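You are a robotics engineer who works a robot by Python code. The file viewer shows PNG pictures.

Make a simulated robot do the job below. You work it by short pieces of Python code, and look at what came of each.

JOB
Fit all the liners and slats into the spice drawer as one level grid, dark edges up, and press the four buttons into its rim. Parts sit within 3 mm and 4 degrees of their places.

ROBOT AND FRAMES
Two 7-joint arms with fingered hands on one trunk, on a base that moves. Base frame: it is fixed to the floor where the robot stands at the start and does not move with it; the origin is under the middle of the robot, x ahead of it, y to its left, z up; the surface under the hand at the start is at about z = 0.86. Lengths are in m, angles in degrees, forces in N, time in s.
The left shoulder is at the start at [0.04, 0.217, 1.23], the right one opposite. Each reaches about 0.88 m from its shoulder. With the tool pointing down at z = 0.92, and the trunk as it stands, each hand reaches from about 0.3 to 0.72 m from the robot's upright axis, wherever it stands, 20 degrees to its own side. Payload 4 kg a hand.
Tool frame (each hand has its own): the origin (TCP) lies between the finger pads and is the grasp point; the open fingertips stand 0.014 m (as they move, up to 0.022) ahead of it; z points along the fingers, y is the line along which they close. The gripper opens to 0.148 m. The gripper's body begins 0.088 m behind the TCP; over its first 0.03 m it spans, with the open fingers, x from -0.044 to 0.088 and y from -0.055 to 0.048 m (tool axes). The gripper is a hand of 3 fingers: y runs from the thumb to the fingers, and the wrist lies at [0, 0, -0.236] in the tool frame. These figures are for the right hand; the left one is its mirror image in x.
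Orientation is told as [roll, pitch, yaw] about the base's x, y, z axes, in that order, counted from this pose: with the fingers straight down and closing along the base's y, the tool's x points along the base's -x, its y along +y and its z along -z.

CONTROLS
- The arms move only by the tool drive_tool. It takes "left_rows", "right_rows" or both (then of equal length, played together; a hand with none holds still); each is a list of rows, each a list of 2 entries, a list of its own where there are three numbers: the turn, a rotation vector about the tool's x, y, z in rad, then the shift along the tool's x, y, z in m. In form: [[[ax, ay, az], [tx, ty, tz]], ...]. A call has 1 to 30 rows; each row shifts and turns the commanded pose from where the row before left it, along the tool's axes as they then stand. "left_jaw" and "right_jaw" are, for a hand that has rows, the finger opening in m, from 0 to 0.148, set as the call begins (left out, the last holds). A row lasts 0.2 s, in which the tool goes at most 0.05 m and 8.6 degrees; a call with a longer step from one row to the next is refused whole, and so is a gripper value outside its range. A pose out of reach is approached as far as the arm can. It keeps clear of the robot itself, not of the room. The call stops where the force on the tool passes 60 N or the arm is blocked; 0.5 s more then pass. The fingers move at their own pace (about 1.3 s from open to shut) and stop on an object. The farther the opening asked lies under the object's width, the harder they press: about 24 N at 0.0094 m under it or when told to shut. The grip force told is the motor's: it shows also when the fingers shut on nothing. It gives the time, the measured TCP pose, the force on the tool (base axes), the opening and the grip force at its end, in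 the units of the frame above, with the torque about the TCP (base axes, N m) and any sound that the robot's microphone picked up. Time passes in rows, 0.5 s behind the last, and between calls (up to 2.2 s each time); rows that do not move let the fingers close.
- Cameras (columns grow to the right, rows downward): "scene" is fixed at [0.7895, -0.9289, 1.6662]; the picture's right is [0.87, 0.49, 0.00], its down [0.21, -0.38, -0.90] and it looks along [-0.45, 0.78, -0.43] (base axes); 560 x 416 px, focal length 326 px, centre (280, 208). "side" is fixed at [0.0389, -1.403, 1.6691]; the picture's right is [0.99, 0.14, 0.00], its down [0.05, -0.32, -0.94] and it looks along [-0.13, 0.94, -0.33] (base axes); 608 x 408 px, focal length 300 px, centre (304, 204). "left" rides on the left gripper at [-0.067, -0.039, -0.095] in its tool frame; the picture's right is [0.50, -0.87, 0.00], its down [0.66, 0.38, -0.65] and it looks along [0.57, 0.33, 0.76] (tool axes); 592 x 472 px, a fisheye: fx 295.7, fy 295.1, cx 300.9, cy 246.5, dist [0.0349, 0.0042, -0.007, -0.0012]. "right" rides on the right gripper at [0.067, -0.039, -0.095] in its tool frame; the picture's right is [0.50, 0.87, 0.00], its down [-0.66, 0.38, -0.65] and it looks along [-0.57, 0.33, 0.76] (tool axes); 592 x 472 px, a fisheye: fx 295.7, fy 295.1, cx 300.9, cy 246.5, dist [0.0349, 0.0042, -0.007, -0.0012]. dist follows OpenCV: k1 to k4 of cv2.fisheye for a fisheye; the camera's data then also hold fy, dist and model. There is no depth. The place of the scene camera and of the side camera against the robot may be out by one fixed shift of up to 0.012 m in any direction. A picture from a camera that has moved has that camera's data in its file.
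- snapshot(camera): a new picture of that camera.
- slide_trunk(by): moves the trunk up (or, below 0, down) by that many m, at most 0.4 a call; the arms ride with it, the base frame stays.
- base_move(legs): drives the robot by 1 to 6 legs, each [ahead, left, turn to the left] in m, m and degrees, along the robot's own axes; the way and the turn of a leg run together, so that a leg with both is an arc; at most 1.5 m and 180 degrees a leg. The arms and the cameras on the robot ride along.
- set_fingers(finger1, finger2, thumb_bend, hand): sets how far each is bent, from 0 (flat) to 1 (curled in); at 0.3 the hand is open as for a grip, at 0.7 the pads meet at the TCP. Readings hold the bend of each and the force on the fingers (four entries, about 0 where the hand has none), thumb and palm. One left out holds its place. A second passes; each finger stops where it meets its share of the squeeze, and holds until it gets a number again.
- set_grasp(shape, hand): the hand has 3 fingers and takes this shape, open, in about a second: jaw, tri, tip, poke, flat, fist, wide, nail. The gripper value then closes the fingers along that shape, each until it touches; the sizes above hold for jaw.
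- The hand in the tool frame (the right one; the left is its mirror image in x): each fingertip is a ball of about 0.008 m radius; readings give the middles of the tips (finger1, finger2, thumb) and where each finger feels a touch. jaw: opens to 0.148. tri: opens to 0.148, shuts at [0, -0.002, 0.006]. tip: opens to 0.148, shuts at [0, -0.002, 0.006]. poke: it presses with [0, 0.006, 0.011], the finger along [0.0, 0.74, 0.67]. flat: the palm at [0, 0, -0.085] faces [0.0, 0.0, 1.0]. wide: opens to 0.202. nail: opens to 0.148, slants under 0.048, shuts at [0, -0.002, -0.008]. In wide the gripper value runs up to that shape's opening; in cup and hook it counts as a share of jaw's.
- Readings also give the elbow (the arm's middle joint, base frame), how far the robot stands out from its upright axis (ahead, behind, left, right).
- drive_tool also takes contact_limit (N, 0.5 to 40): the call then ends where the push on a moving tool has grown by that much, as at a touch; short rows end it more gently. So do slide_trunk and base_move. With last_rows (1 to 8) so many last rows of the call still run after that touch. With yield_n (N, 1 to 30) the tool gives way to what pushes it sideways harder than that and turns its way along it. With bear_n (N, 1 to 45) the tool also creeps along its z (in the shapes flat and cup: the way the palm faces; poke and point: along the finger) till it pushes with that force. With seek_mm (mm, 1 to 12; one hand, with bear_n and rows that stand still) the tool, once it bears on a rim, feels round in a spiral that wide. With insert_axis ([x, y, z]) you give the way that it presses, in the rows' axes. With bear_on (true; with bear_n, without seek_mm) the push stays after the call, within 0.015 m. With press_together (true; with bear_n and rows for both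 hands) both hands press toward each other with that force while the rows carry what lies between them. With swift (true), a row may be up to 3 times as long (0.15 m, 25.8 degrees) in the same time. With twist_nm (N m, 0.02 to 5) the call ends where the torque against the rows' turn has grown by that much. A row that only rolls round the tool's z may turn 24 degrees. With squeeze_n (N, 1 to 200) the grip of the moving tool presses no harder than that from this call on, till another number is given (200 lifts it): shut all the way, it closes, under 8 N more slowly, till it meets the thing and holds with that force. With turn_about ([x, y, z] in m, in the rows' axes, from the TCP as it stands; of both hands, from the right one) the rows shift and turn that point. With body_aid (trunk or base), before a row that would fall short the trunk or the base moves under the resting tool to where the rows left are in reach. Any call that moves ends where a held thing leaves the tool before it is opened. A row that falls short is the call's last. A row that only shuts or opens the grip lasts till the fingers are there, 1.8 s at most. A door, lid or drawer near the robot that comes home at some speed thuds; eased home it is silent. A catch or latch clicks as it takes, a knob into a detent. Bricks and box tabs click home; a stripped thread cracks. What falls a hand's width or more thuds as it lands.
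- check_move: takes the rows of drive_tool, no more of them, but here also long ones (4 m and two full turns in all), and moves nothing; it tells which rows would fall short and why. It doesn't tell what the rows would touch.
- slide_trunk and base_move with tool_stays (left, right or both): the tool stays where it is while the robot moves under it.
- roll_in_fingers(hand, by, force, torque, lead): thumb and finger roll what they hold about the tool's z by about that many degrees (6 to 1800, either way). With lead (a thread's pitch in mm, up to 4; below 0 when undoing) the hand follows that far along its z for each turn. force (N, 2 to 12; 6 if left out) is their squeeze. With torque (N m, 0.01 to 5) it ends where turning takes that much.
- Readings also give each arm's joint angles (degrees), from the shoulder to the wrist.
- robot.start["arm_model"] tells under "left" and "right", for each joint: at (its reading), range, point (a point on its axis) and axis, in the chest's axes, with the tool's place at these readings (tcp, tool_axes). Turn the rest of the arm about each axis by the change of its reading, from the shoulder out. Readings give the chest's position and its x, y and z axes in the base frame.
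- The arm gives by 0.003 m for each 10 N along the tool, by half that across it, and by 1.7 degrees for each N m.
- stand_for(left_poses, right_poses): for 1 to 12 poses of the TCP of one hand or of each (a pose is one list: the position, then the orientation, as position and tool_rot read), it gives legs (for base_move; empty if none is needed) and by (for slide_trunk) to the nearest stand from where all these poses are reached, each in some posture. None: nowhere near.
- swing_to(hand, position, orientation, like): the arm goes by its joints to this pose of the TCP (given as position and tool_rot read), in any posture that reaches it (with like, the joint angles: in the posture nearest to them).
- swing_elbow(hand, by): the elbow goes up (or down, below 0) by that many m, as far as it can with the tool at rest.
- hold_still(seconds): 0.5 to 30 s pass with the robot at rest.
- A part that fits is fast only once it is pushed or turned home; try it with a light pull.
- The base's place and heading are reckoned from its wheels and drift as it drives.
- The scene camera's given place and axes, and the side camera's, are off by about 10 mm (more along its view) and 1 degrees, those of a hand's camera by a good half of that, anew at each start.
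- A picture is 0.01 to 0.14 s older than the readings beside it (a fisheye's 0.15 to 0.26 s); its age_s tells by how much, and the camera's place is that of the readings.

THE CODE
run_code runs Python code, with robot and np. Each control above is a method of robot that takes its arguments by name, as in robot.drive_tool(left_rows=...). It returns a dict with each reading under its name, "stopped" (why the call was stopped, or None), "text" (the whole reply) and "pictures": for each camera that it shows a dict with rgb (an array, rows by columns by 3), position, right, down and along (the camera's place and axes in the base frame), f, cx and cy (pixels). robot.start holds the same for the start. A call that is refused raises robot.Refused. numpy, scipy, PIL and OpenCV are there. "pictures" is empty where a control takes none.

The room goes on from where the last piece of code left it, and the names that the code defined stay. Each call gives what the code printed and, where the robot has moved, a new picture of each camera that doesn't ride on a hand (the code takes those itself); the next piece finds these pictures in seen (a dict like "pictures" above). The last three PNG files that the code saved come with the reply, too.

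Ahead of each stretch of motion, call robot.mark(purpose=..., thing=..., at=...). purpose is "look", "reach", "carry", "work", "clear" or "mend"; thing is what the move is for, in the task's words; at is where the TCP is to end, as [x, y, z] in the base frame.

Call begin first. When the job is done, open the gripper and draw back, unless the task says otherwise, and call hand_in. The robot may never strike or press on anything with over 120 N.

Request:
begin()

```text
The code runs in /workdir/runs/start0.
time_s: 0.0
left_position: [0.3607, 0.2753, 1.1908]
left_tool_rot: [-0.1, 0.1, -0.1]
left_force: [-0.4, -0.9, 0.8]
left_torque: [-0.02, -0.01, 0.01]
left_grip_width: 0.1479
left_gripper_force: 0.1
left_shape: jaw
left_bend: [0.3, 0.3, 0.3]
left_finger forces: [0.1, 0.1, 0.0, 0.0, 0.1, 0.0]
left_fingertips: [[-0.0715, 0.041, 0.0061], [0.0707, 0.0408, 0.0063], [0.0001, -0.0811, 0.0057]]
left_joint angles: [113.3, 57.3, -78.0, 121.1, -116.1, 140.6, -74.3]
left_elbow: [0.2429, 0.5046, 1.3264]
right_position: [0.4477, -0.0597, 1.1307]
right_tool_rot: [0.0, 0.1, -0.2]
right_force: [0.4, -0.2, -0.5]
right_torque: [0.02, -0.01, -0.02]
right_grip_width: 0.1479
right_gripper_force: 0.2
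right_shape: jaw
right_bend: [0.3, 0.3, 0.3]
right_finger forces: [0.0, 0.0, 0.0, 0.0, 0.1, 0.0]
right_fingertips: [[0.0704, 0.0405, 0.0059], [-0.0713, 0.041, 0.0061], [0.0004, -0.0822, 0.0058]]
right_joint angles: [103.8, 22.5, -82.7, 102.8, -117.3, 122.9, 129.9]
right_elbow: [0.3781, -0.3296, 1.3174]
trunk travel left (down, up): [-0.4, 0.106]
robot x, y, heading: [-0.0003, 0.0036, -0.1]
stands out: [0.531, 0.276, 0.578, 0.388]
chest position: [0.0044, 0.0014, 1.2297]
chest axes: [[1.0, 0.0, -0.0043], [0.0, 1.0, -0.001], [0.0043, 0.001, 1.0]]
at 0 s; pictures: scene, side
```

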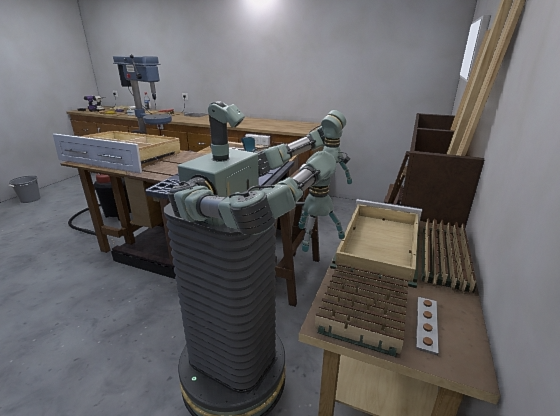

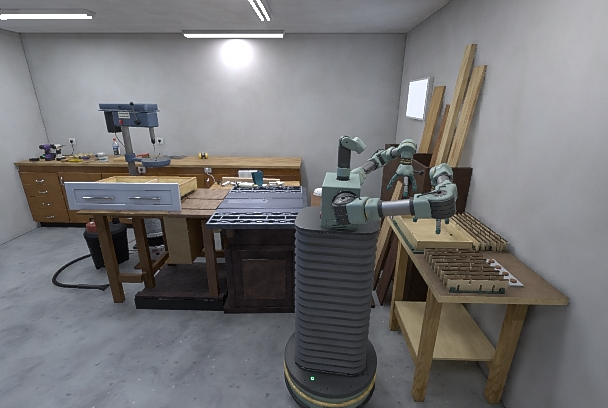

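```python
from PIL import Image
import cv2, json
print(robot.start.keys())
print(robot.start['arm_model'])
pics={}
for c in ['scene','side','left','right']:
    r=robot.snapshot(camera=c)
    p=r['pictures'][c]
    pics[c]=p
    print(c,{k:v for k,v in p.items() if k!='rgb'})
Image.fromarray(pics['scene']['rgb']).crop((290,180,510,400)).resize((1100,1100),Image.LANCZOS).save('a.png')
Image.fromarray(pics['left']['rgb']).resize((1184,944),Image.LANCZOS).save('b.png')
Image.fromarray(pics['right']['rgb']).resize((1184,944),Image.LANCZOS).save('c.png')
```

```text
dict_keys(['stopped', 'text', 'time_s', 'left_position', 'left_tool_rot', 'left_force', 'left_torque', 'left_grip_width', 'left_gripper_force', 'left_shape', 'left_bend', 'left_finger forces', 'left_fingertips', 'left_joint angles', 'left_elbow', 'right_position', 'right_tool_rot', 'right_force', 'right_torque', 'right_grip_width', 'right_gripper_force', 'right_shape', 'right_bend', 'right_finger forces', 'right_fingertips', 'right_joint angles', 'right_elbow', 'trunk travel left (down, up)', 'robot x, y, heading', 'stands out', 'chest position', 'chest axes', 'pictures', 'arm_model'])
{'left': {'at': [113.28, 57.25, -78.02, 121.12, -116.13, 140.63, -74.26], 'range': [[-66.0, 170.0], [-23.0, 147.0], [-147.0, 147.0], [2.0, 144.0], [-164.0, 164.0], [-164.0, 164.0], [-172.0, 172.0]], 'point': [[0.0348, 0.1451, 0.0011], [0.0348, 0.2153, 0.0012], [0.0891, 0.3074, 0.025], [0.2361, 0.5065, 0.096], [0.2876, 0.4409, 0.139], [0.3478, 0.2732, 0.2017], [0.3482, 0.2732, 0.1467]], 'axis': [[0.0, -1.0, -0.001], [-0.3992, -0.0009, 0.9169], [-0.496, -0.8408, -0.2168], [0.5505, -0.1114, -0.8274], [-0.3185, 0.8881, -0.3315], [0.2306, 0.8334, 0.5022], [-0.0073, -0.0004, 1.0]], 'slides': [False, False, False, False, False, False, False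], 'tcp': [0.3495, 0.2733, -0.034], 'tool_axes': [[-1.0, -0.0008, -0.0073], [-0.0008, 1.0, 0.0004], [0.0073, 0.0004, -1.0]]}, 'right': {'at': [103.82, 22.49, -82.72, 102.78, -117.31, 122.93, 129.89], 'range': [[-66.0, 170.0], [-23.0, 147.0], [-147.0, 147.0], [2.0, 144.0], [-164.0, 164.0], [-164.0, 164.0], [-172.0, 172.0]], 'point': [[0.0348, -0.1477, 0.0008], [0.0348, -0.2178, 0.0008], [0.133, -0.2598, 0.0253], [0.3723, -0.3301, 0.0891], [0.4124, -0.2483, 0.1114], [0.4371, -0.0635, 0.1419], [0.4374, -0.0633, 0.0869]], 'axis': [[0.0, -1.0, -0.001], [0.243, 0.001, -0.97], [0.8963, -0.3828, 0.2241], [-0.2881, -0.1181, 0.9503], [0.1307, 0.9782, 0.1612], [-0.5501, 0.6675, -0.5019], [0.0066, 0.0029, -1.0]], 'slides': [False, False, False, False, False, False, False], 'tcp': [0.4386, -0.0628, -0.0938], 'tool_axes': [[-1.0, 0.003, -0.0066], [0.0029, 1.0, 0.0029], [0.0066, 0.0029, -1.0]]}}
scene {'position': array([ 0.7895, -0.9289,  1.6662]), 'right': array([0.8691, 0.4947, 0.    ]), 'down': array([ 0.2148, -0.3773, -0.9009]), 'along': array([-0.4457,  0.7829, -0.4341]), 'f': 325.9, 'cx': 280.0, 'cy': 208.0, 'age_s': 0.072}
side {'position': array([ 0.0389, -1.403 ,  1.6691]), 'right': array([0.9898, 0.1422, 0.    ]), 'down': array([ 0.0466, -0.3241, -0.9449]), 'along': array([-0.1344,  0.9353, -0.3274]), 'f': 300.4, 'cx': 304.0, 'cy': 204.0, 'age_s': 0.081}
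left {'position': array([0.4269, 0.2365, 1.2857]), 'right': array([-0.5001, -0.8659,  0.0022]), 'down': array([-0.6537,  0.3793,  0.6548]), 'along': array([-0.5679,  0.326 , -0.7558]), 'f': 295.7, 'cx': 300.9, 'cy': 246.5, 'fy': 295.1, 'dist': array([ 0.0349,  0.0042, -0.007 , -0.0012]), 'model': 'fisheye', 'age_s': 0.183}
right {'position': array([ 0.3797, -0.099 ,  1.2261]), 'right': array([-0.4978,  0.8672,  0.0018]), 'down': array([0.6572, 0.3759, 0.6532]), 'along': array([ 0.5659,  0.3264, -0.7571]), 'f': 295.7, 'cx': 300.9, 'cy': 246.5, 'fy': 295.1, 'dist': array([ 0.0349,  0.0042, -0.007 , -0.0012]), 'model': 'fisheye', 'age_s': 0.227}
at 0 s; pictures: a.png, b.png, c.png
```

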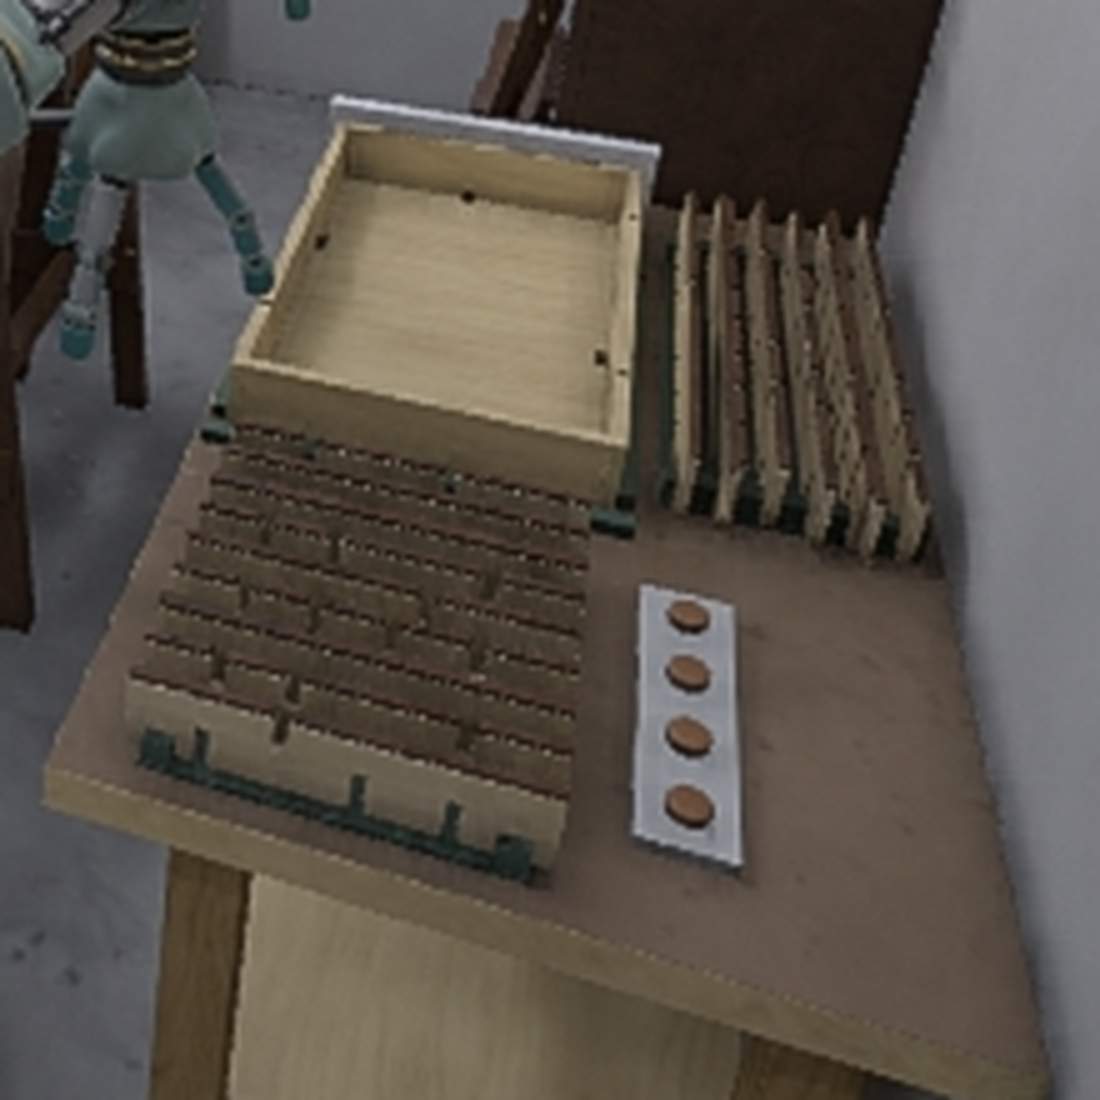

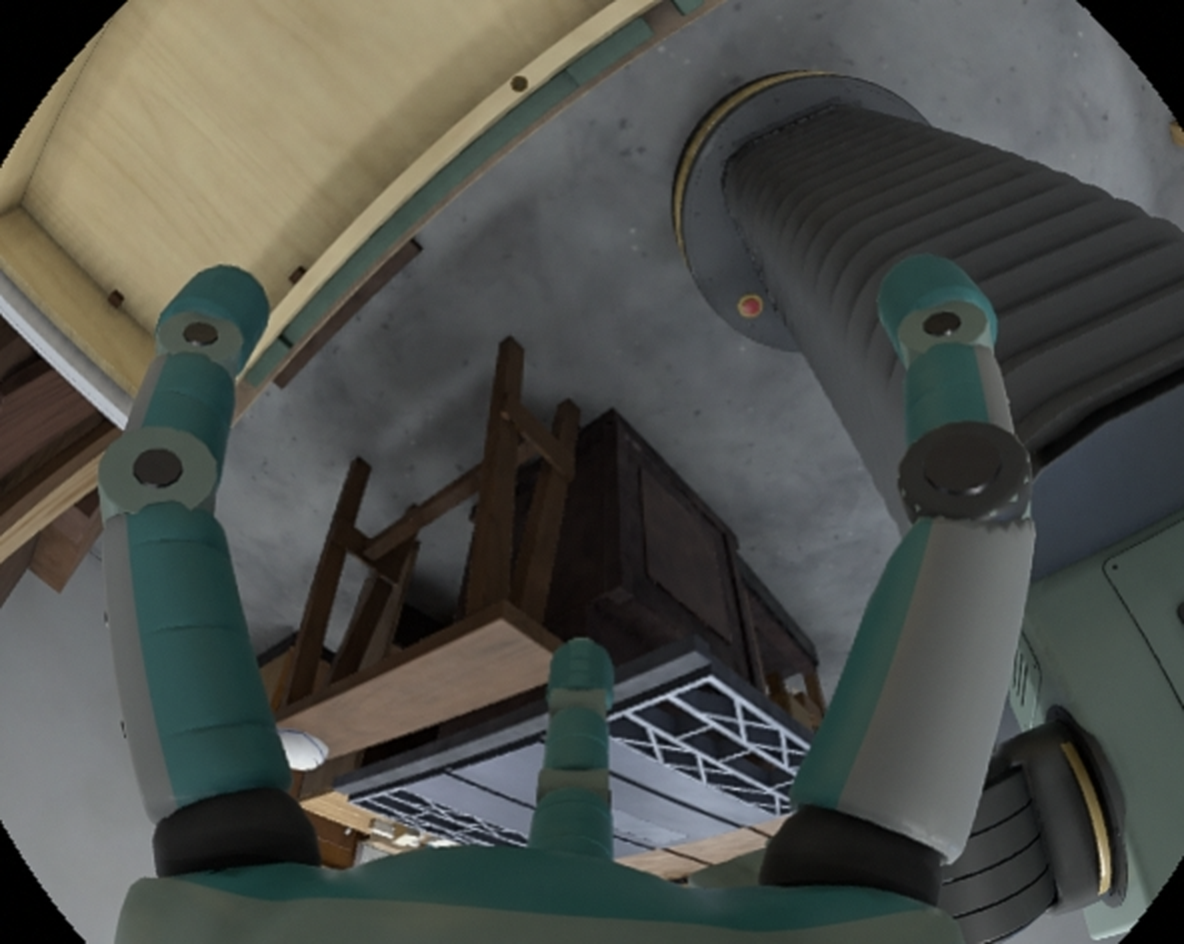

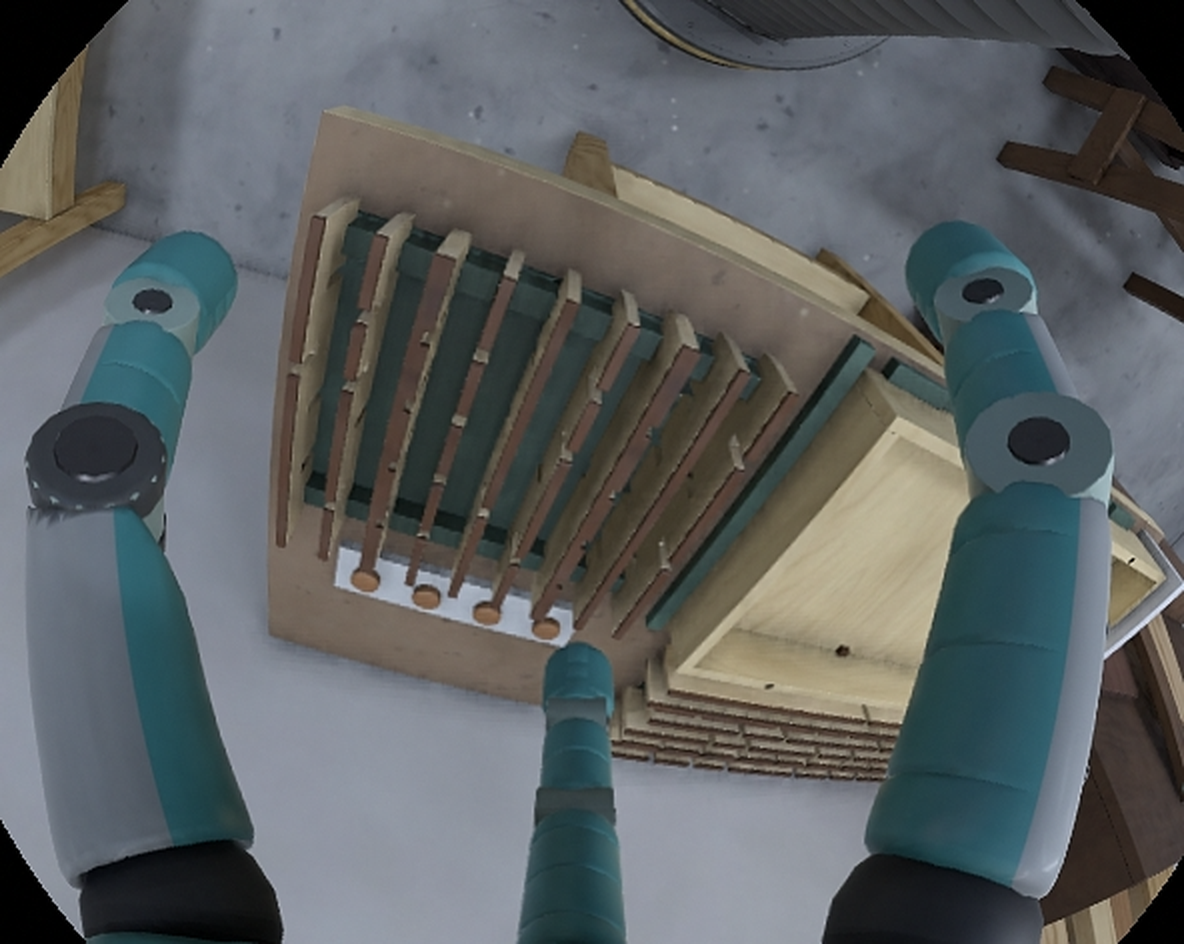

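```python
def crop(p,box,s,name):
    im=Image.fromarray(p['rgb'] if isinstance(p,dict) else p).crop(box)
    im.resize((int(im.width*s),int(im.height*s)),Image.LANCZOS).save(name)
crop(pics['right'],(125,85,425,345),4.5,'a.png')
crop(pics['side'],(380,195,540,315),8,'b.png')
crop(pics['scene'],(40,110,200,190),8,'c.png')
```

```text
at 0 s; pictures: a.png, b.png, c.png
```

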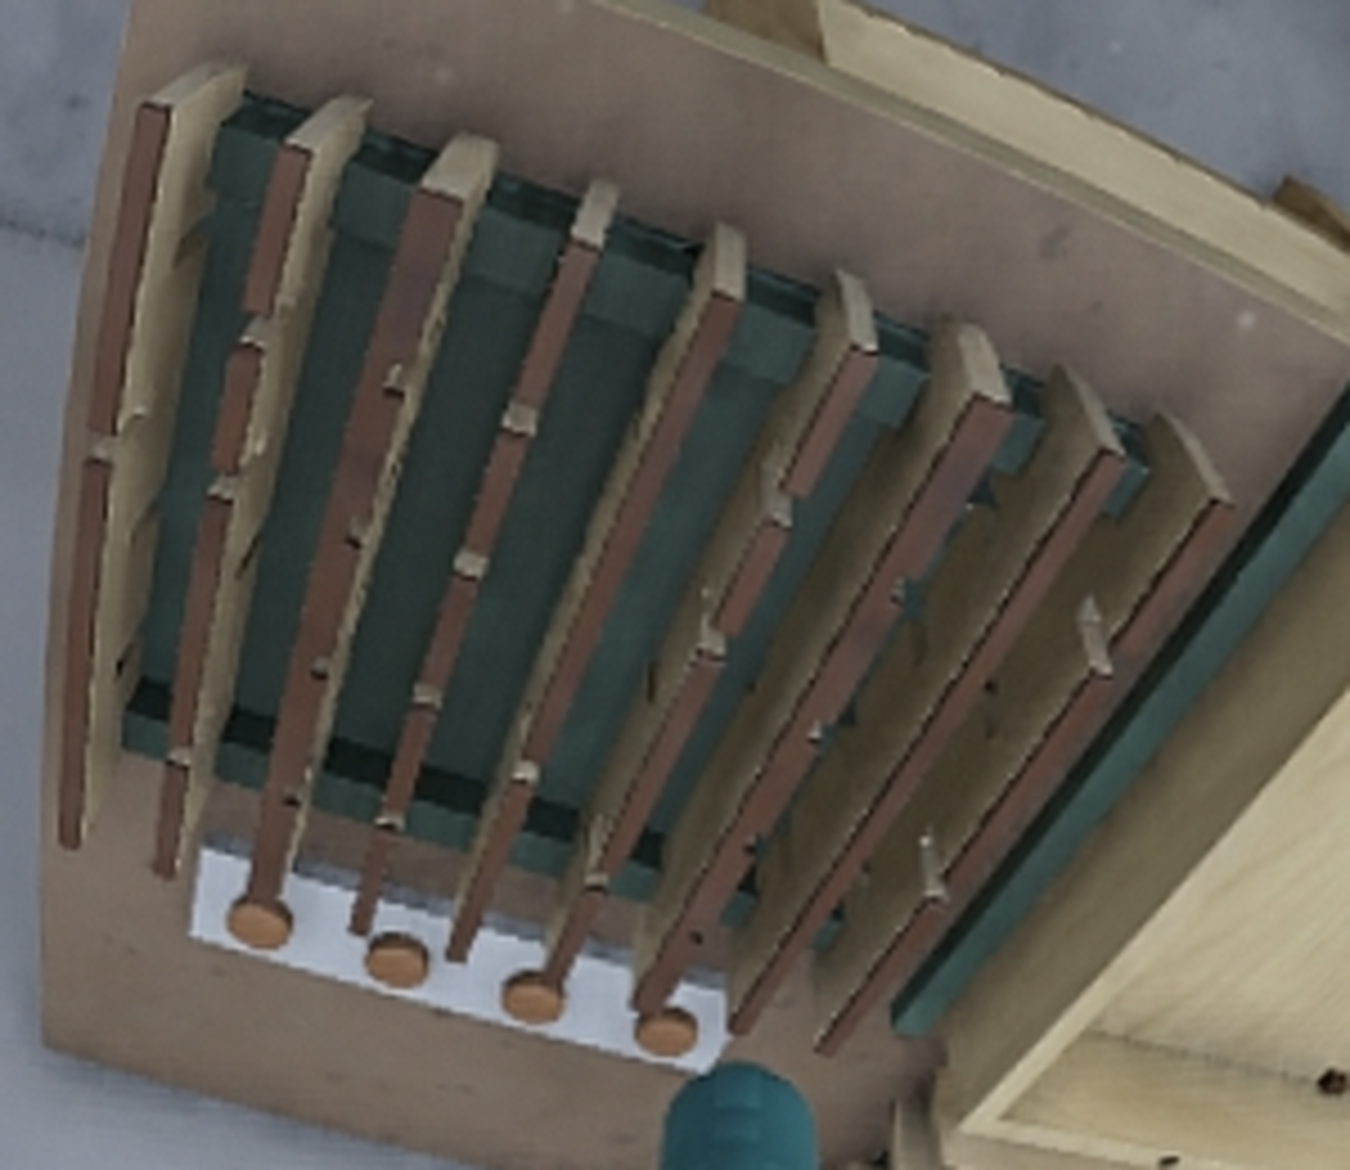

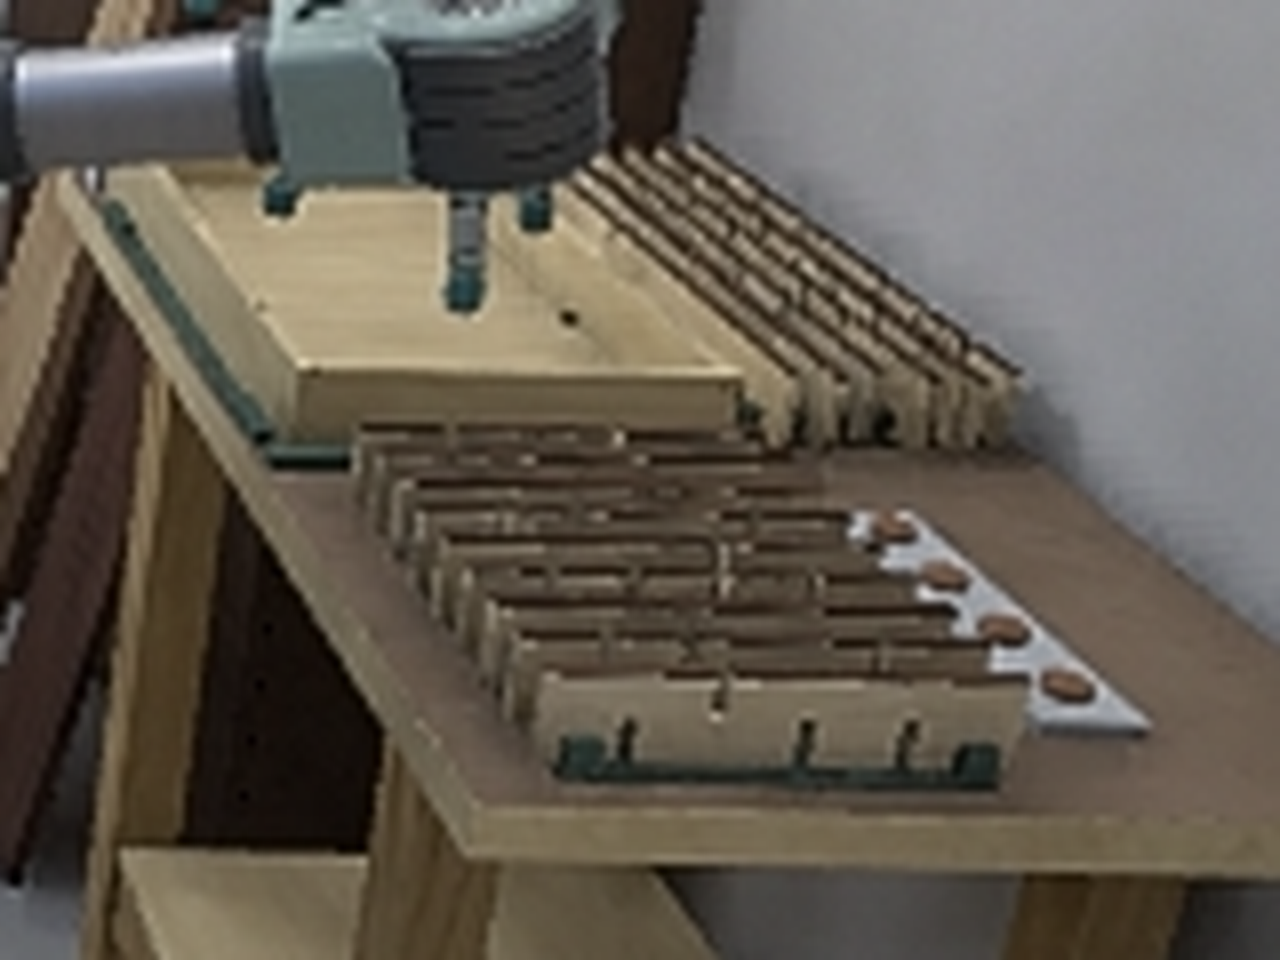

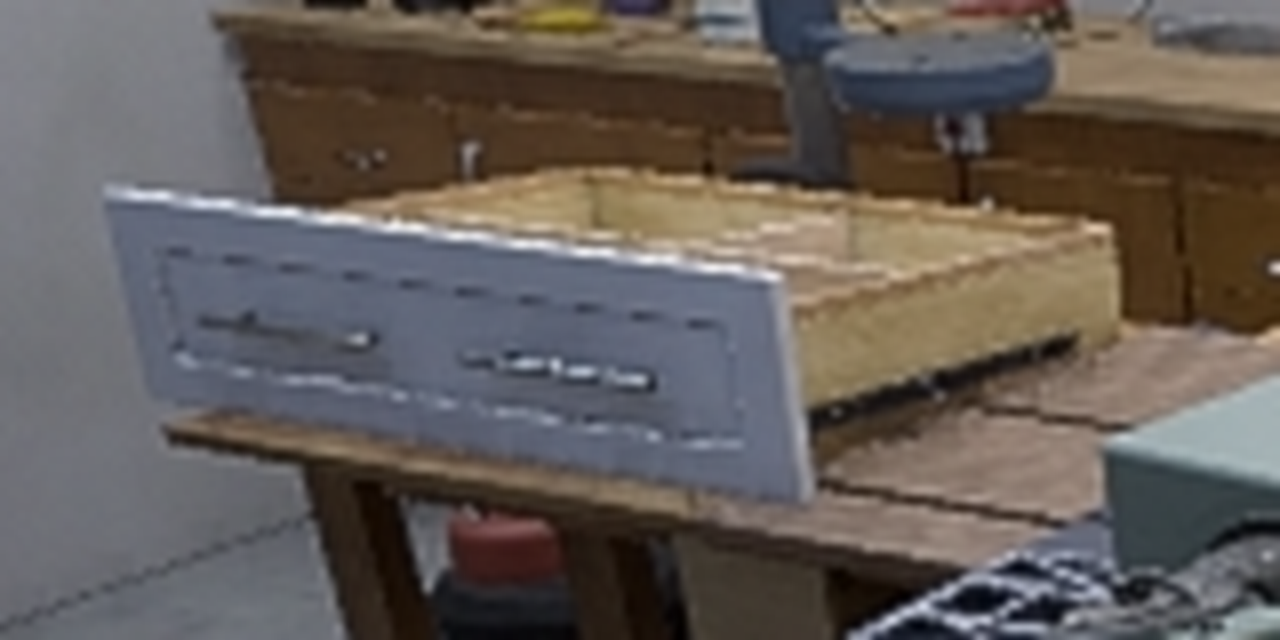

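```python
import os, pickle
from scipy.spatial.transform import Rotation as Rot
def camR(p): return np.stack([p['right'],p['down'],p['along']],1)
def proj(p,P):
    P=np.asarray(P,float); sh=P.shape[:-1]
    Q=(P.reshape(-1,3)-p['position'])@camR(p)
    if p.get('model')=='fisheye':
        r=np.hypot(Q[:,0],Q[:,1]); th=np.arctan2(r,Q[:,2]); k=p['dist']
        td=th*(1+k[0]*th**2+k[1]*th**4+k[2]*th**6+k[3]*th**8)
        s=td/np.maximum(r,1e-12)
        u=p['f']*Q[:,0]*s+p['cx']; v=p['fy']*Q[:,1]*s+p['cy']
        bad=th>1.45; u[bad]=-1e3; v[bad]=-1e3
    else:
        u=p['f']*Q[:,0]/Q[:,2]+p['cx']; v=p['f']*Q[:,1]/Q[:,2]+p['cy']
    return np.stack([u,v],-1).reshape(sh+(2,))
def ray(p,uv):
    uv=np.asarray(uv,float)
    if p.get('model')=='fisheye':
        x=(uv[0]-p['cx'])/p['f']; y=(uv[1]-p['cy'])/p['fy']; td=np.hypot(x,y); k=p['dist']; th=td
        for i in range(20):
            th=td/(1+k[0]*th**2+k[1]*th**4+k[2]*th**6+k[3]*th**8)
        d=np.array([x/max(td,1e-12)*np.sin(th),y/max(td,1e-12)*np.sin(th),np.cos(th)])
    else:
        d=np.array([(uv[0]-p['cx'])/p['f'],(uv[1]-p['cy'])/p['f'],1.]); d/=np.linalg.norm(d)
    return camR(p)@d
def onz(p,uv,z):
    d=ray(p,uv); return p['position']+d*(z-p['position'][2])/d[2]
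def tri(obs):
    A=np.zeros((3,3)); b=np.zeros(3)
    for p,uv in obs:
        d=ray(p,uv); M=np.eye(3)-np.outer(d,d); A+=M; b+=M@p['position']
    X=np.linalg.solve(A,b)
    return X,[np.round(proj(p,X)-uv,1) for p,uv in obs]
def planeview(p,O,U,V,ur,vr,res):
    us=np.arange(ur[0],ur[1],res*np.sign(ur[1]-ur[0])); vs=np.arange(vr[0],vr[1],res*np.sign(vr[1]-vr[0]))
    P=np.asarray(O)[None,None]+us[None,:,None]*np.asarray(U)[None,None]+vs[:,None,None]*np.asarray(V)[None,None]
    m=proj(p,P).astype(np.float32)
    return cv2.remap(p['rgb'],m[...,0],m[...,1],cv2.INTER_CUBIC)
def top(p,z,xr,yr,res=0.0007,grid=0.05,name=None,gain=1.0):
    # picture up = +x, picture left = +y
    im=planeview(p,[0,0,z],[0,1,0],[1,0,0],(yr[1],yr[0]),(xr[1],xr[0]),res)
    im=np.ascontiguousarray(np.clip(im*gain,0,255).astype(np.uint8))
    if grid:
        for x in np.arange(np.ceil(xr[0]/grid)*grid,xr[1],grid):
            v=int(round((xr[1]-x)/res)); cv2.line(im,(0,v),(12,v),(255,255,0),1); cv2.putText(im,'%.2f'%x,(14,v+4),0,0.4,(255,255,0),1)
            for y in np.arange(np.ceil(yr[0]/grid)*grid,yr[1],grid):
                u=int(round((yr[1]-y)/res)); cv2.drawMarker(im,(u,v),(0,255,255),cv2.MARKER_CROSS,5,1)
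        for y in np.arange(np.ceil(yr[0]/grid)*grid,yr[1],grid):
            u=int(round((yr[1]-y)/res)); cv2.line(im,(u,0),(u,12),(255,255,0),1); cv2.putText(im,'%.2f'%y,(u-16,24),0,0.4,(255,255,0),1)
    if name: Image.fromarray(im).save(name)
    return im
# triangulate a few points: scene / side / right
S=lambda u,v:(290+u/5,180+v/5)
D=lambda u,v:(380+u/8,195+v/8)
Rr=lambda u,v:(125+u/4.5,85+v/4.5)
for nm,s,d,r in [('btn1',(689,805),(1068,685),(260,922)),('btn4',(688,615),(893,525),(666,1030)),('slat1 top near',(130,676),(541,677),(152,106)),('slat1 top far',(568,797),(1027,680),(68,846))]:
    print(nm,tri([(pics['scene'],S(*s)),(pics['side'],D(*d)),(pics['right'],Rr(*r))]),tri([(pics['scene'],S(*s)),(pics['right'],Rr(*r))]))
print('drawer corner',tri([(pics['scene'],S(236,362)),(pics['side'],D(300,376)),(pics['right'],(897/2,416/2))]))
print('drawer corner',tri([(pics['scene'],S(627,447)),(pics['side'],D(742,380)),(pics['right'],(668/2,680/2))]))
print('table corner',tri([(pics['scene'],S(45,770)),(pics['side'],D(470,808)),(pics['right'],(325/2,112/2))]))
top(pics['scene'],0.92,(0.3,1.05),(-0.5,0.55),0.0008,name='a.png',gain=1.3)
top(pics['right'],0.92,(0.3,1.05),(-0.5,0.55),0.0008,name='b.png',gain=1.3)
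top(pics['left'],0.92,(0.3,1.05),(-0.5,0.55),0.0008,name='c.png',gain=1.0);
```

```text
btn1 (array([ 0.82500555, -0.09170028,  0.88627786]), [array([ 0.5, -1.6]), array([0.9, 0. ]), array([-0. , -3.3])]) (array([ 0.82718416, -0.09258703,  0.88660332]), [array([ 1.2, -1.2]), array([-0.8, -2.7])])
btn4 (array([0.80115854, 0.08161006, 0.88823779]), [array([ 0.3, -1.6]), array([0.5, 0.3]), array([-0.4, -2.3])]) (array([0.80293082, 0.081402  , 0.8871145 ]), [array([ 0.8, -1.1]), array([-0.8, -2.3])])
slat1 top near (array([ 0.50480196, -0.19663482,  0.92517634]), [array([ 0.6, -1.9]), array([1.5, 0.9]), array([ 1.6, -5.6])]) (array([ 0.50870558, -0.1993242 ,  0.9225095 ]), [array([ 1.4, -0.3]), array([-0.6, -4. ])])
slat1 top far (array([ 0.76195193, -0.16609288,  0.93163065]), [array([ 0.5, -2.2]), array([1.5, 0.1]), array([ 0.3, -4.9])]) (array([ 0.76551422, -0.16784006,  0.931922  ]), [array([ 1.7, -1.4]), array([-1. , -3.8])])
drawer corner (array([0.44394339, 0.15104574, 0.9359507 ]), [array([ 0.7, -0.8]), array([0.5, 0.1]), array([ 0.6, -4.3])])
drawer corner (array([0.73597918, 0.17259645, 0.94729171]), [array([ 0.1, -1.4]), array([ 1.1, -0.6]), array([-0.1, -5.5])])
table corner (array([ 0.46677935, -0.23544936,  0.86228108]), [array([ 0.7, -2.2]), array([1.6, 1.4]), array([ 1.4, -4.6])])
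at 0 s; pictures: a.png, b.png, c.png
```

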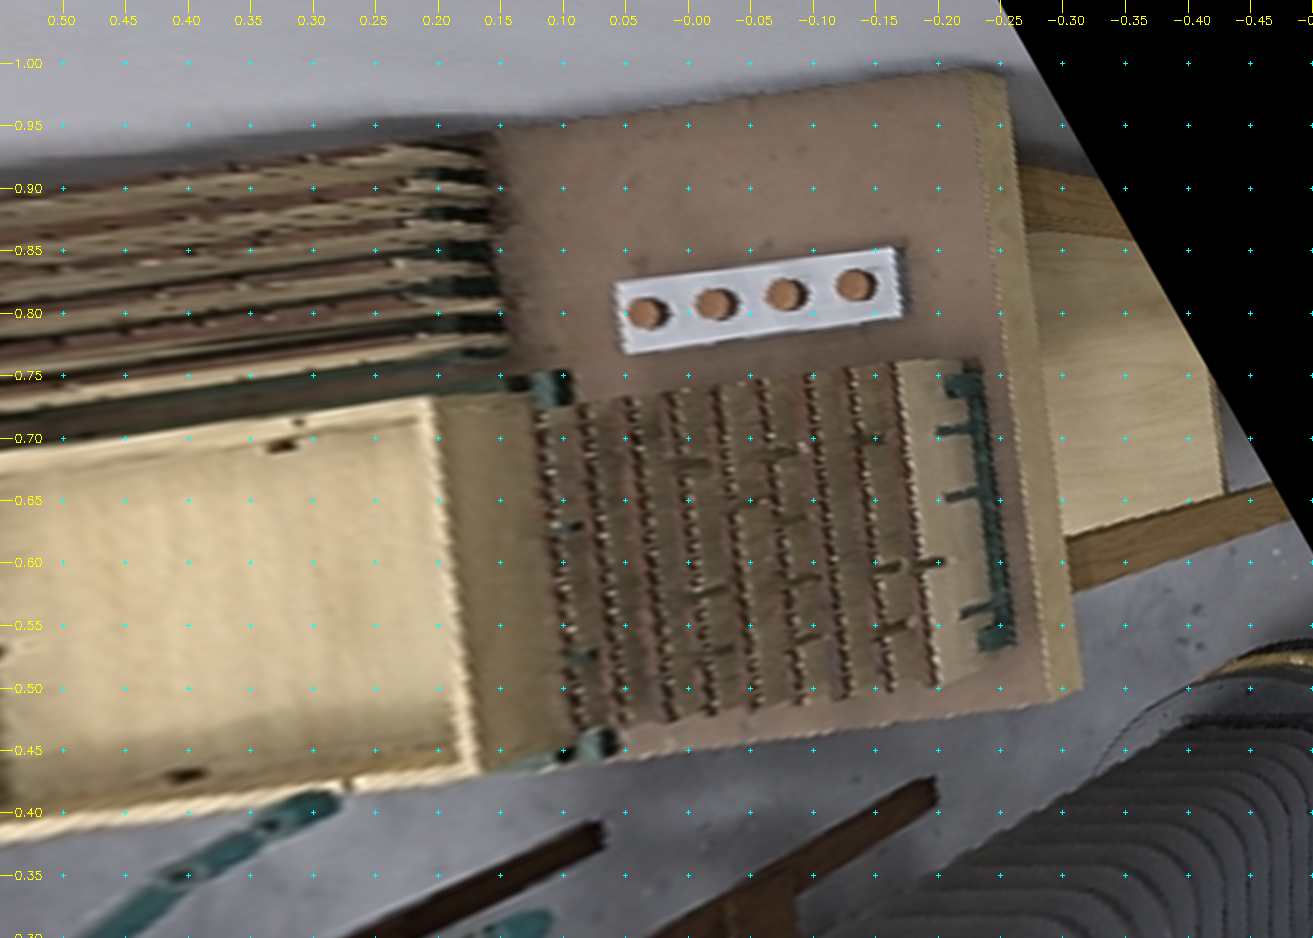

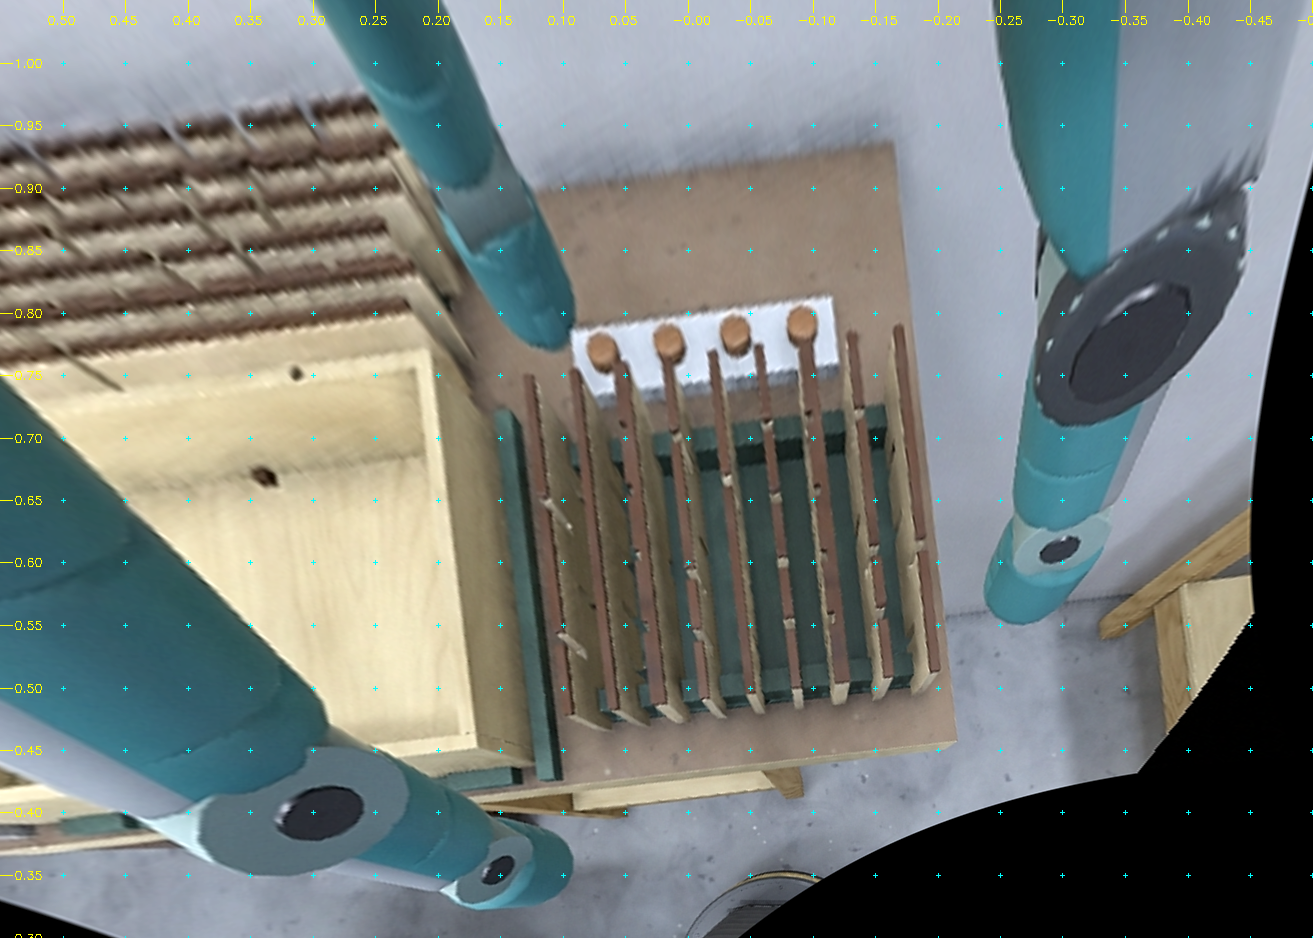

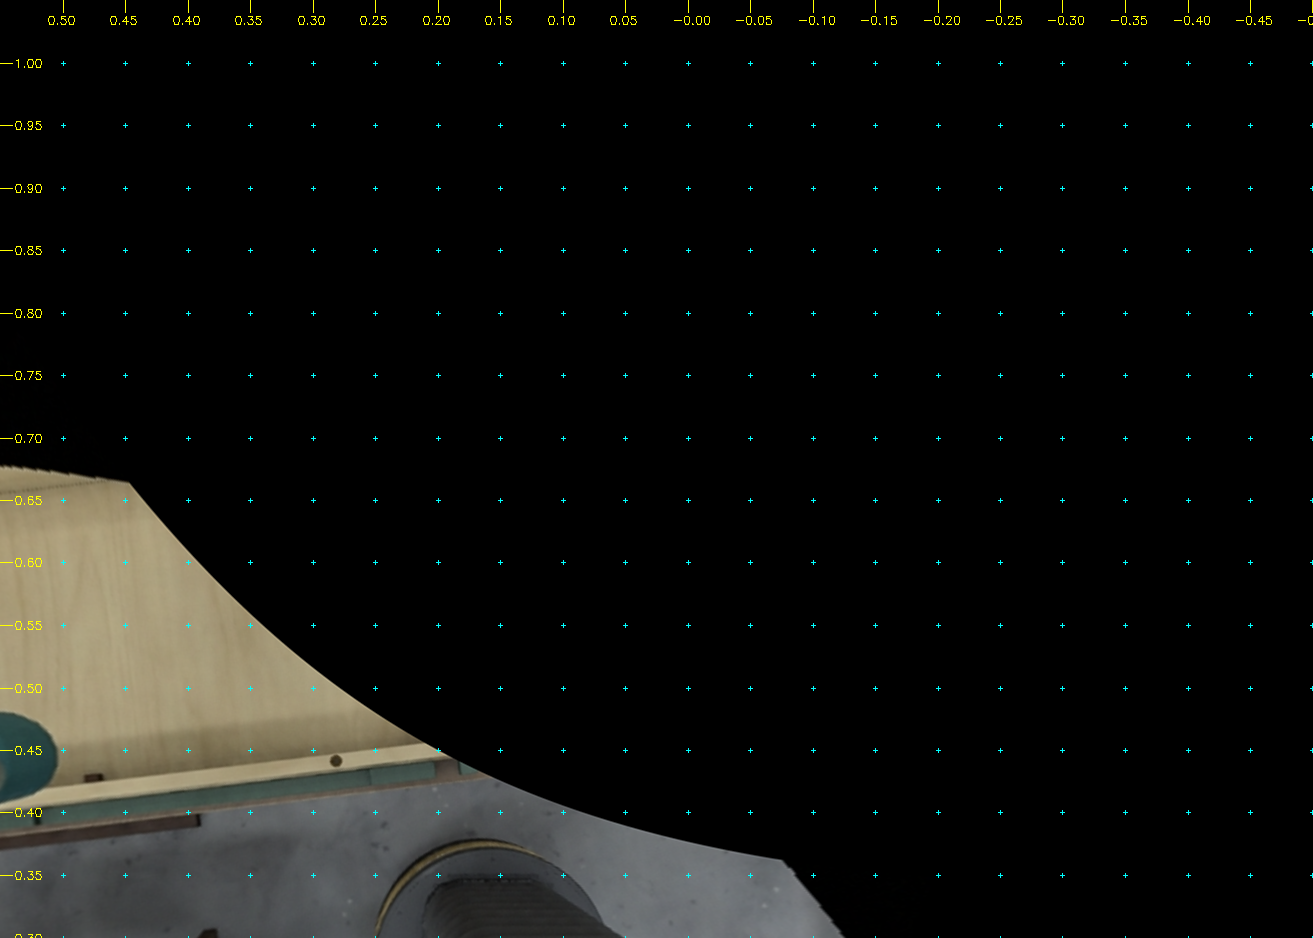

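```python
crop(pics['side'],(270,200,590,408),4,'a.png')
crop(pics['scene'],(150,230,520,416),3.5,'b.png')
top(pics['scene'],0.93,(0.3,1.05),(0.1,0.85),0.0008,name='c.png',gain=1.3)
print(robot.stand_for(left_poses=[[0.91,0.43,0.92,0,0,96.5],[0.43,0.38,0.92,0,0,96.5],[0.55,0.59,0.92,0,0,6.5]],right_poses=[[0.64,-0.18,0.92,0,0,6.5],[0.57,0.4,0.92,0,0,6.5],[0.825,-0.09,0.89,0,0,6.5]])['text'])
```

```text
legs: None
by: None
at 0 s; pictures: scene, side, a.png, b.png, c.png
```

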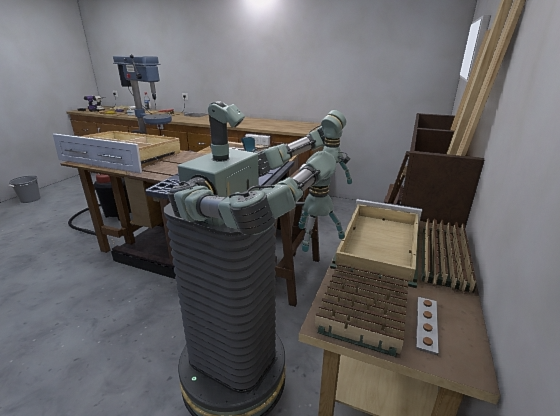

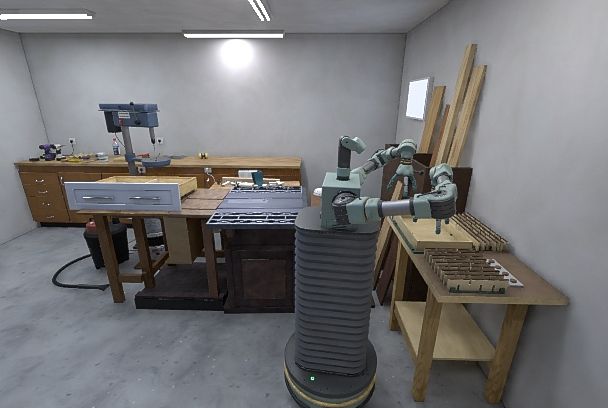

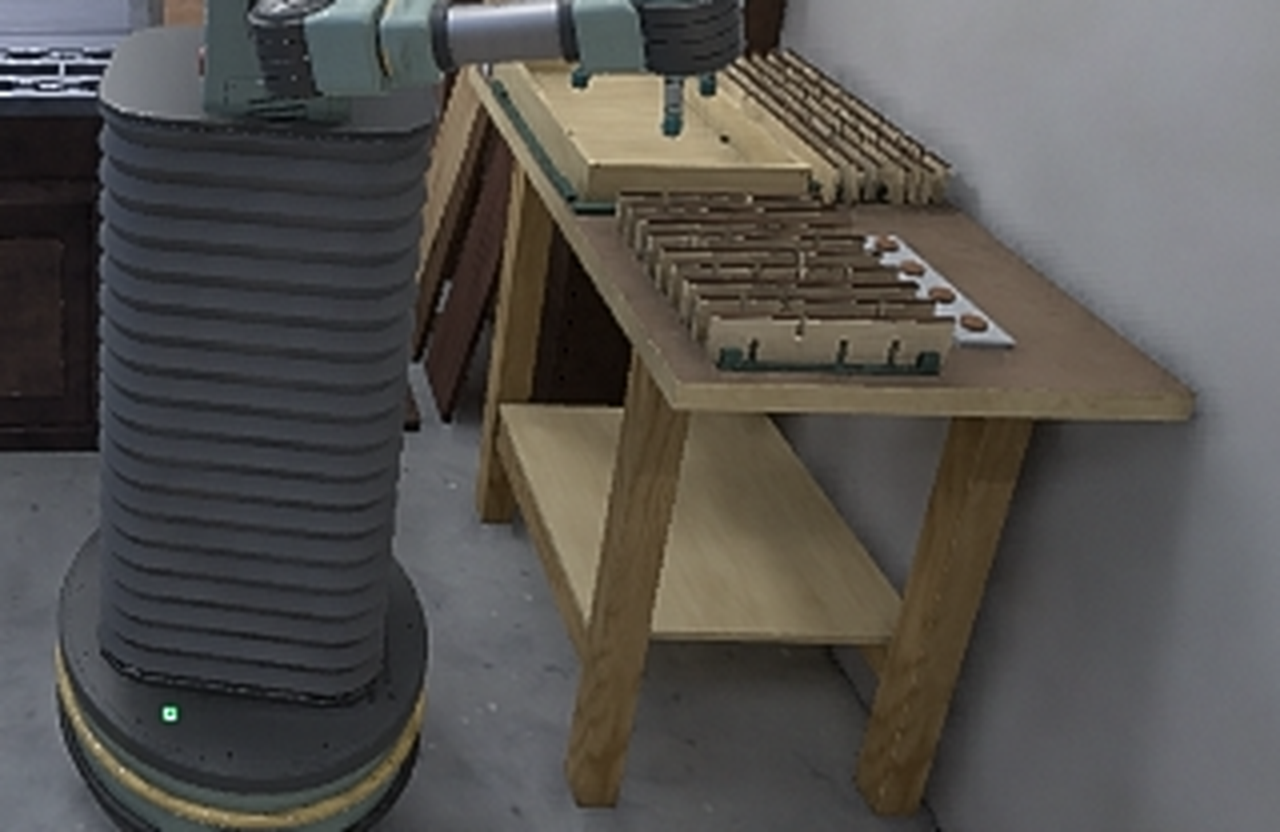

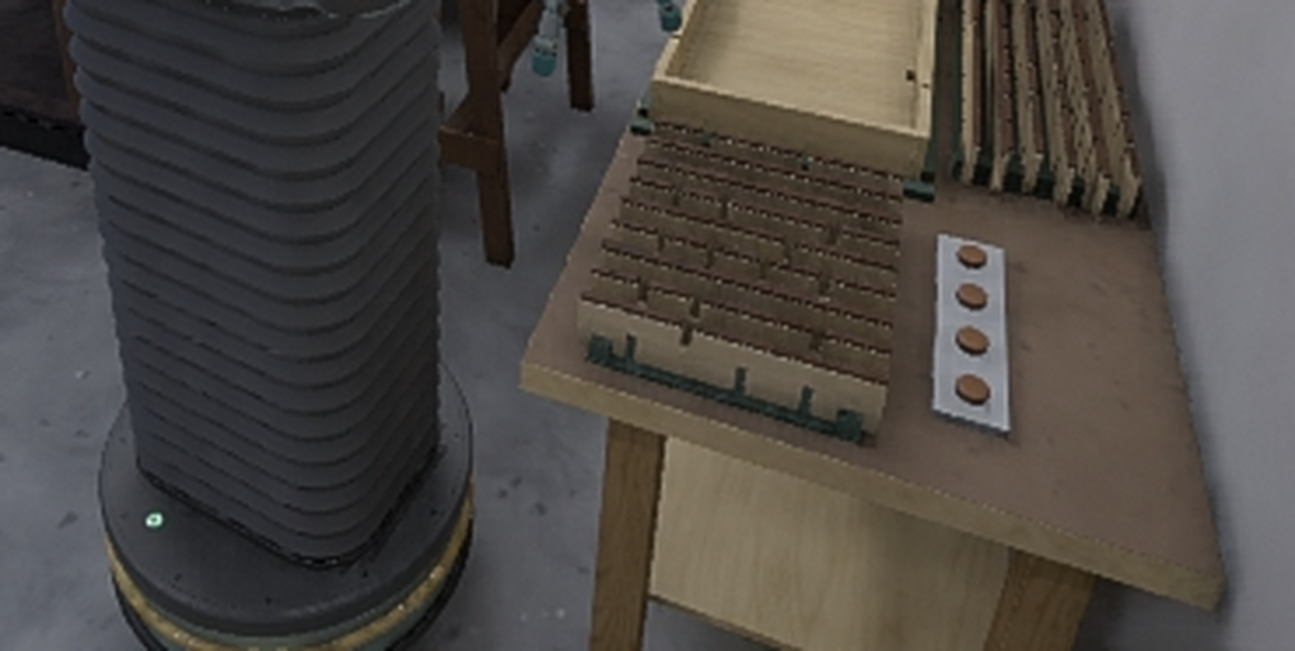

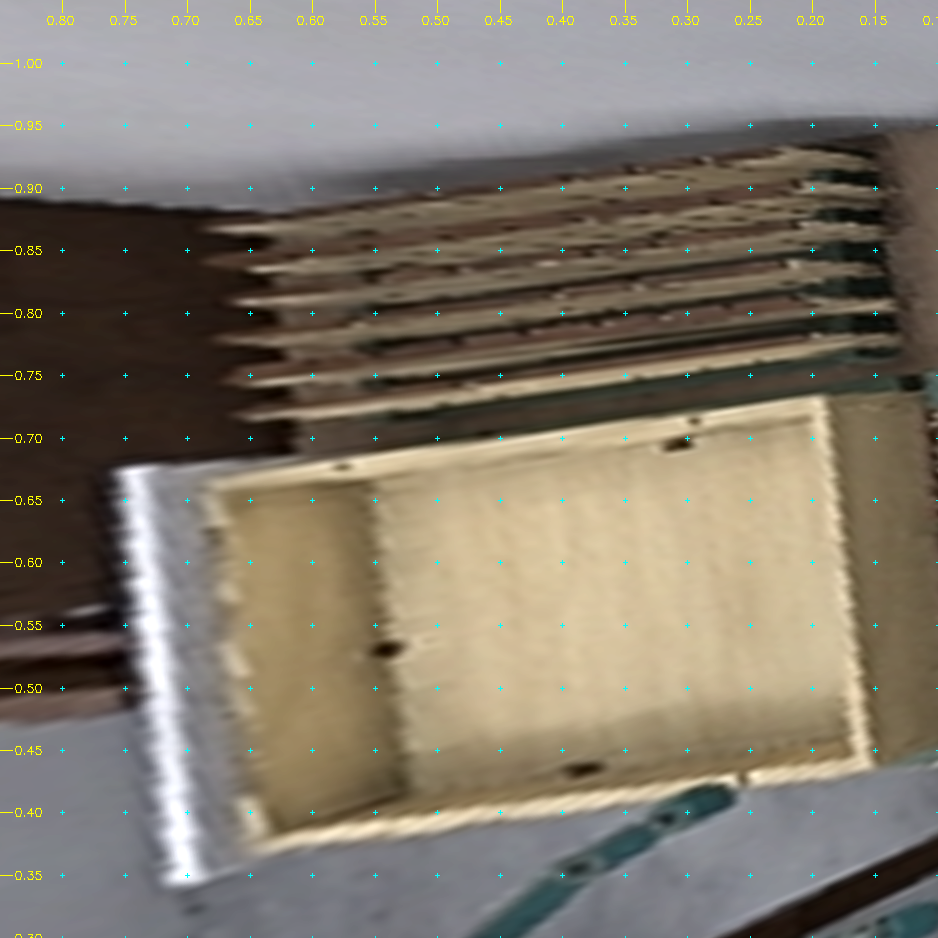

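```python
sd=pics['side']
A=lambda u,v:(270+u/4,200+v/4)
for nm,uv in [('leg nf',(575,805)),('leg nf r',(615,805)),('leg nf back',(567,770)),('leg ff',(480,522)),('leg ff r',(512,522)),('leg nb',(875,812))]:
    print(nm,onz(sd,A(*uv),0).round(3))
for z in (0.25,0.3,0.35,0.4):
    print(z,onz(sd,A(500,407),z).round(3),onz(sd,A(655,635),z).round(3),onz(sd,A(895,637),z).round(3))
for z in (0.15,0.2,0.25,0.3): print('base',z,onz(sd,A(60,610),z).round(3),onz(sd,A(428,620),z).round(3))
for z in (1.05,1.1,1.15): print('col top',z,onz(sd,A(98,95),z).round(3),onz(sd,A(432,115),z).round(3))
print(onz(sd,A(470,70),0.86),onz(sd,A(675,385),0.86))
for L,R in [([[0.91,0.43,0.92,0,0,96.5]],None),([[0.91,0.43,0.92,0,0,-83.5]],None),([[0.88,0.43,0.92,0,0,96.5]],None),([[0.85,0.43,0.92,0,0,96.5]],None),(None,[[0.825,-0.09,0.89,0,0,6.5]]),(None,[[0.64,-0.18,0.92,0,0,6.5],[0.57,0.4,0.92,0,0,6.5]])]:
    kw={}
    if L: kw['left_poses']=L
    if R: kw['right_poses']=R
    print(kw,robot.stand_for(**kw)['text'])
```

```text
leg nf [ 0.493 -0.039  0.   ]
leg nf r [ 0.551 -0.031  0.   ]
leg nf back [0.492 0.017 0.   ]
leg ff [0.427 0.529 0.   ]
leg ff r [0.488 0.538 0.   ]
leg nb [0.923 0.012 0.   ]
0.25 [0.443 0.548 0.25 ] [0.592 0.043 0.25 ] [0.935 0.089 0.25 ]
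0.3 [0.428 0.479 0.3  ] [ 0.572 -0.008  0.3  ] [0.903 0.036 0.3  ]
0.35 [0.414 0.411 0.35 ] [ 0.553 -0.059  0.35 ] [ 0.872 -0.016  0.35 ]
0.4 [0.4   0.342 0.4  ] [ 0.533 -0.11   0.4  ] [ 0.84  -0.069  0.4  ]
base 0.15 [-0.294  0.062  0.15 ] [0.284 0.125 0.15 ]
base 0.2 [-0.283  0.014  0.2  ] [0.276 0.074 0.2  ]
base 0.25 [-0.272 -0.035  0.25 ] [0.268 0.024 0.25 ]
base 0.3 [-0.261 -0.083  0.3  ] [ 0.26  -0.026  0.3  ]
col top 1.05 [-0.22   0.043  1.05 ] [0.212 0.039 1.05 ]
col top 1.1 [-0.199 -0.074  1.1  ] [ 0.198 -0.078  1.1  ]
col top 1.15 [-0.178 -0.191  1.15 ] [ 0.184 -0.194  1.15 ]
[0.35133127 0.6976305  0.86      ] [ 0.4632575  -0.22445688  0.86      ]
{'left_poses': [[0.91, 0.43, 0.92, 0, 0, 96.5]]} legs: [[0.15, 0.3, 0.0], [0.0, 0.0, -60.0]]
by: 0.0
{'left_poses': [[0.91, 0.43, 0.92, 0, 0, -83.5]]} legs: [[0.15, 0.3, 0.0], [0.0, 0.0, -60.0]]
by: 0.0
{'left_poses': [[0.88, 0.43, 0.92, 0, 0, 96.5]]} legs: [[0.15, 0.3, 0.0], [0.0, 0.0, -60.0]]
by: 0.0
{'left_poses': [[0.85, 0.43, 0.92, 0, 0, 96.5]]} legs: [[0.15, 0.225, 0.0], [0.0, 0.0, -60.0]]
by: 0.0
{'right_poses': [[0.825, -0.09, 0.89, 0, 0, 6.5]]} legs: [[0.15, 0.0, 0.0], [0.0, 0.0, 60.0]]
by: 0.0
{'right_poses': [[0.64, -0.18, 0.92, 0, 0, 6.5], [0.57, 0.4, 0.92, 0, 0, 6.5]]} legs: [[0.15, 0.225, 0.0], [0.0, 0.0, 15.0]]
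by: 0.0
at 0 s; pictures: scene, side
```

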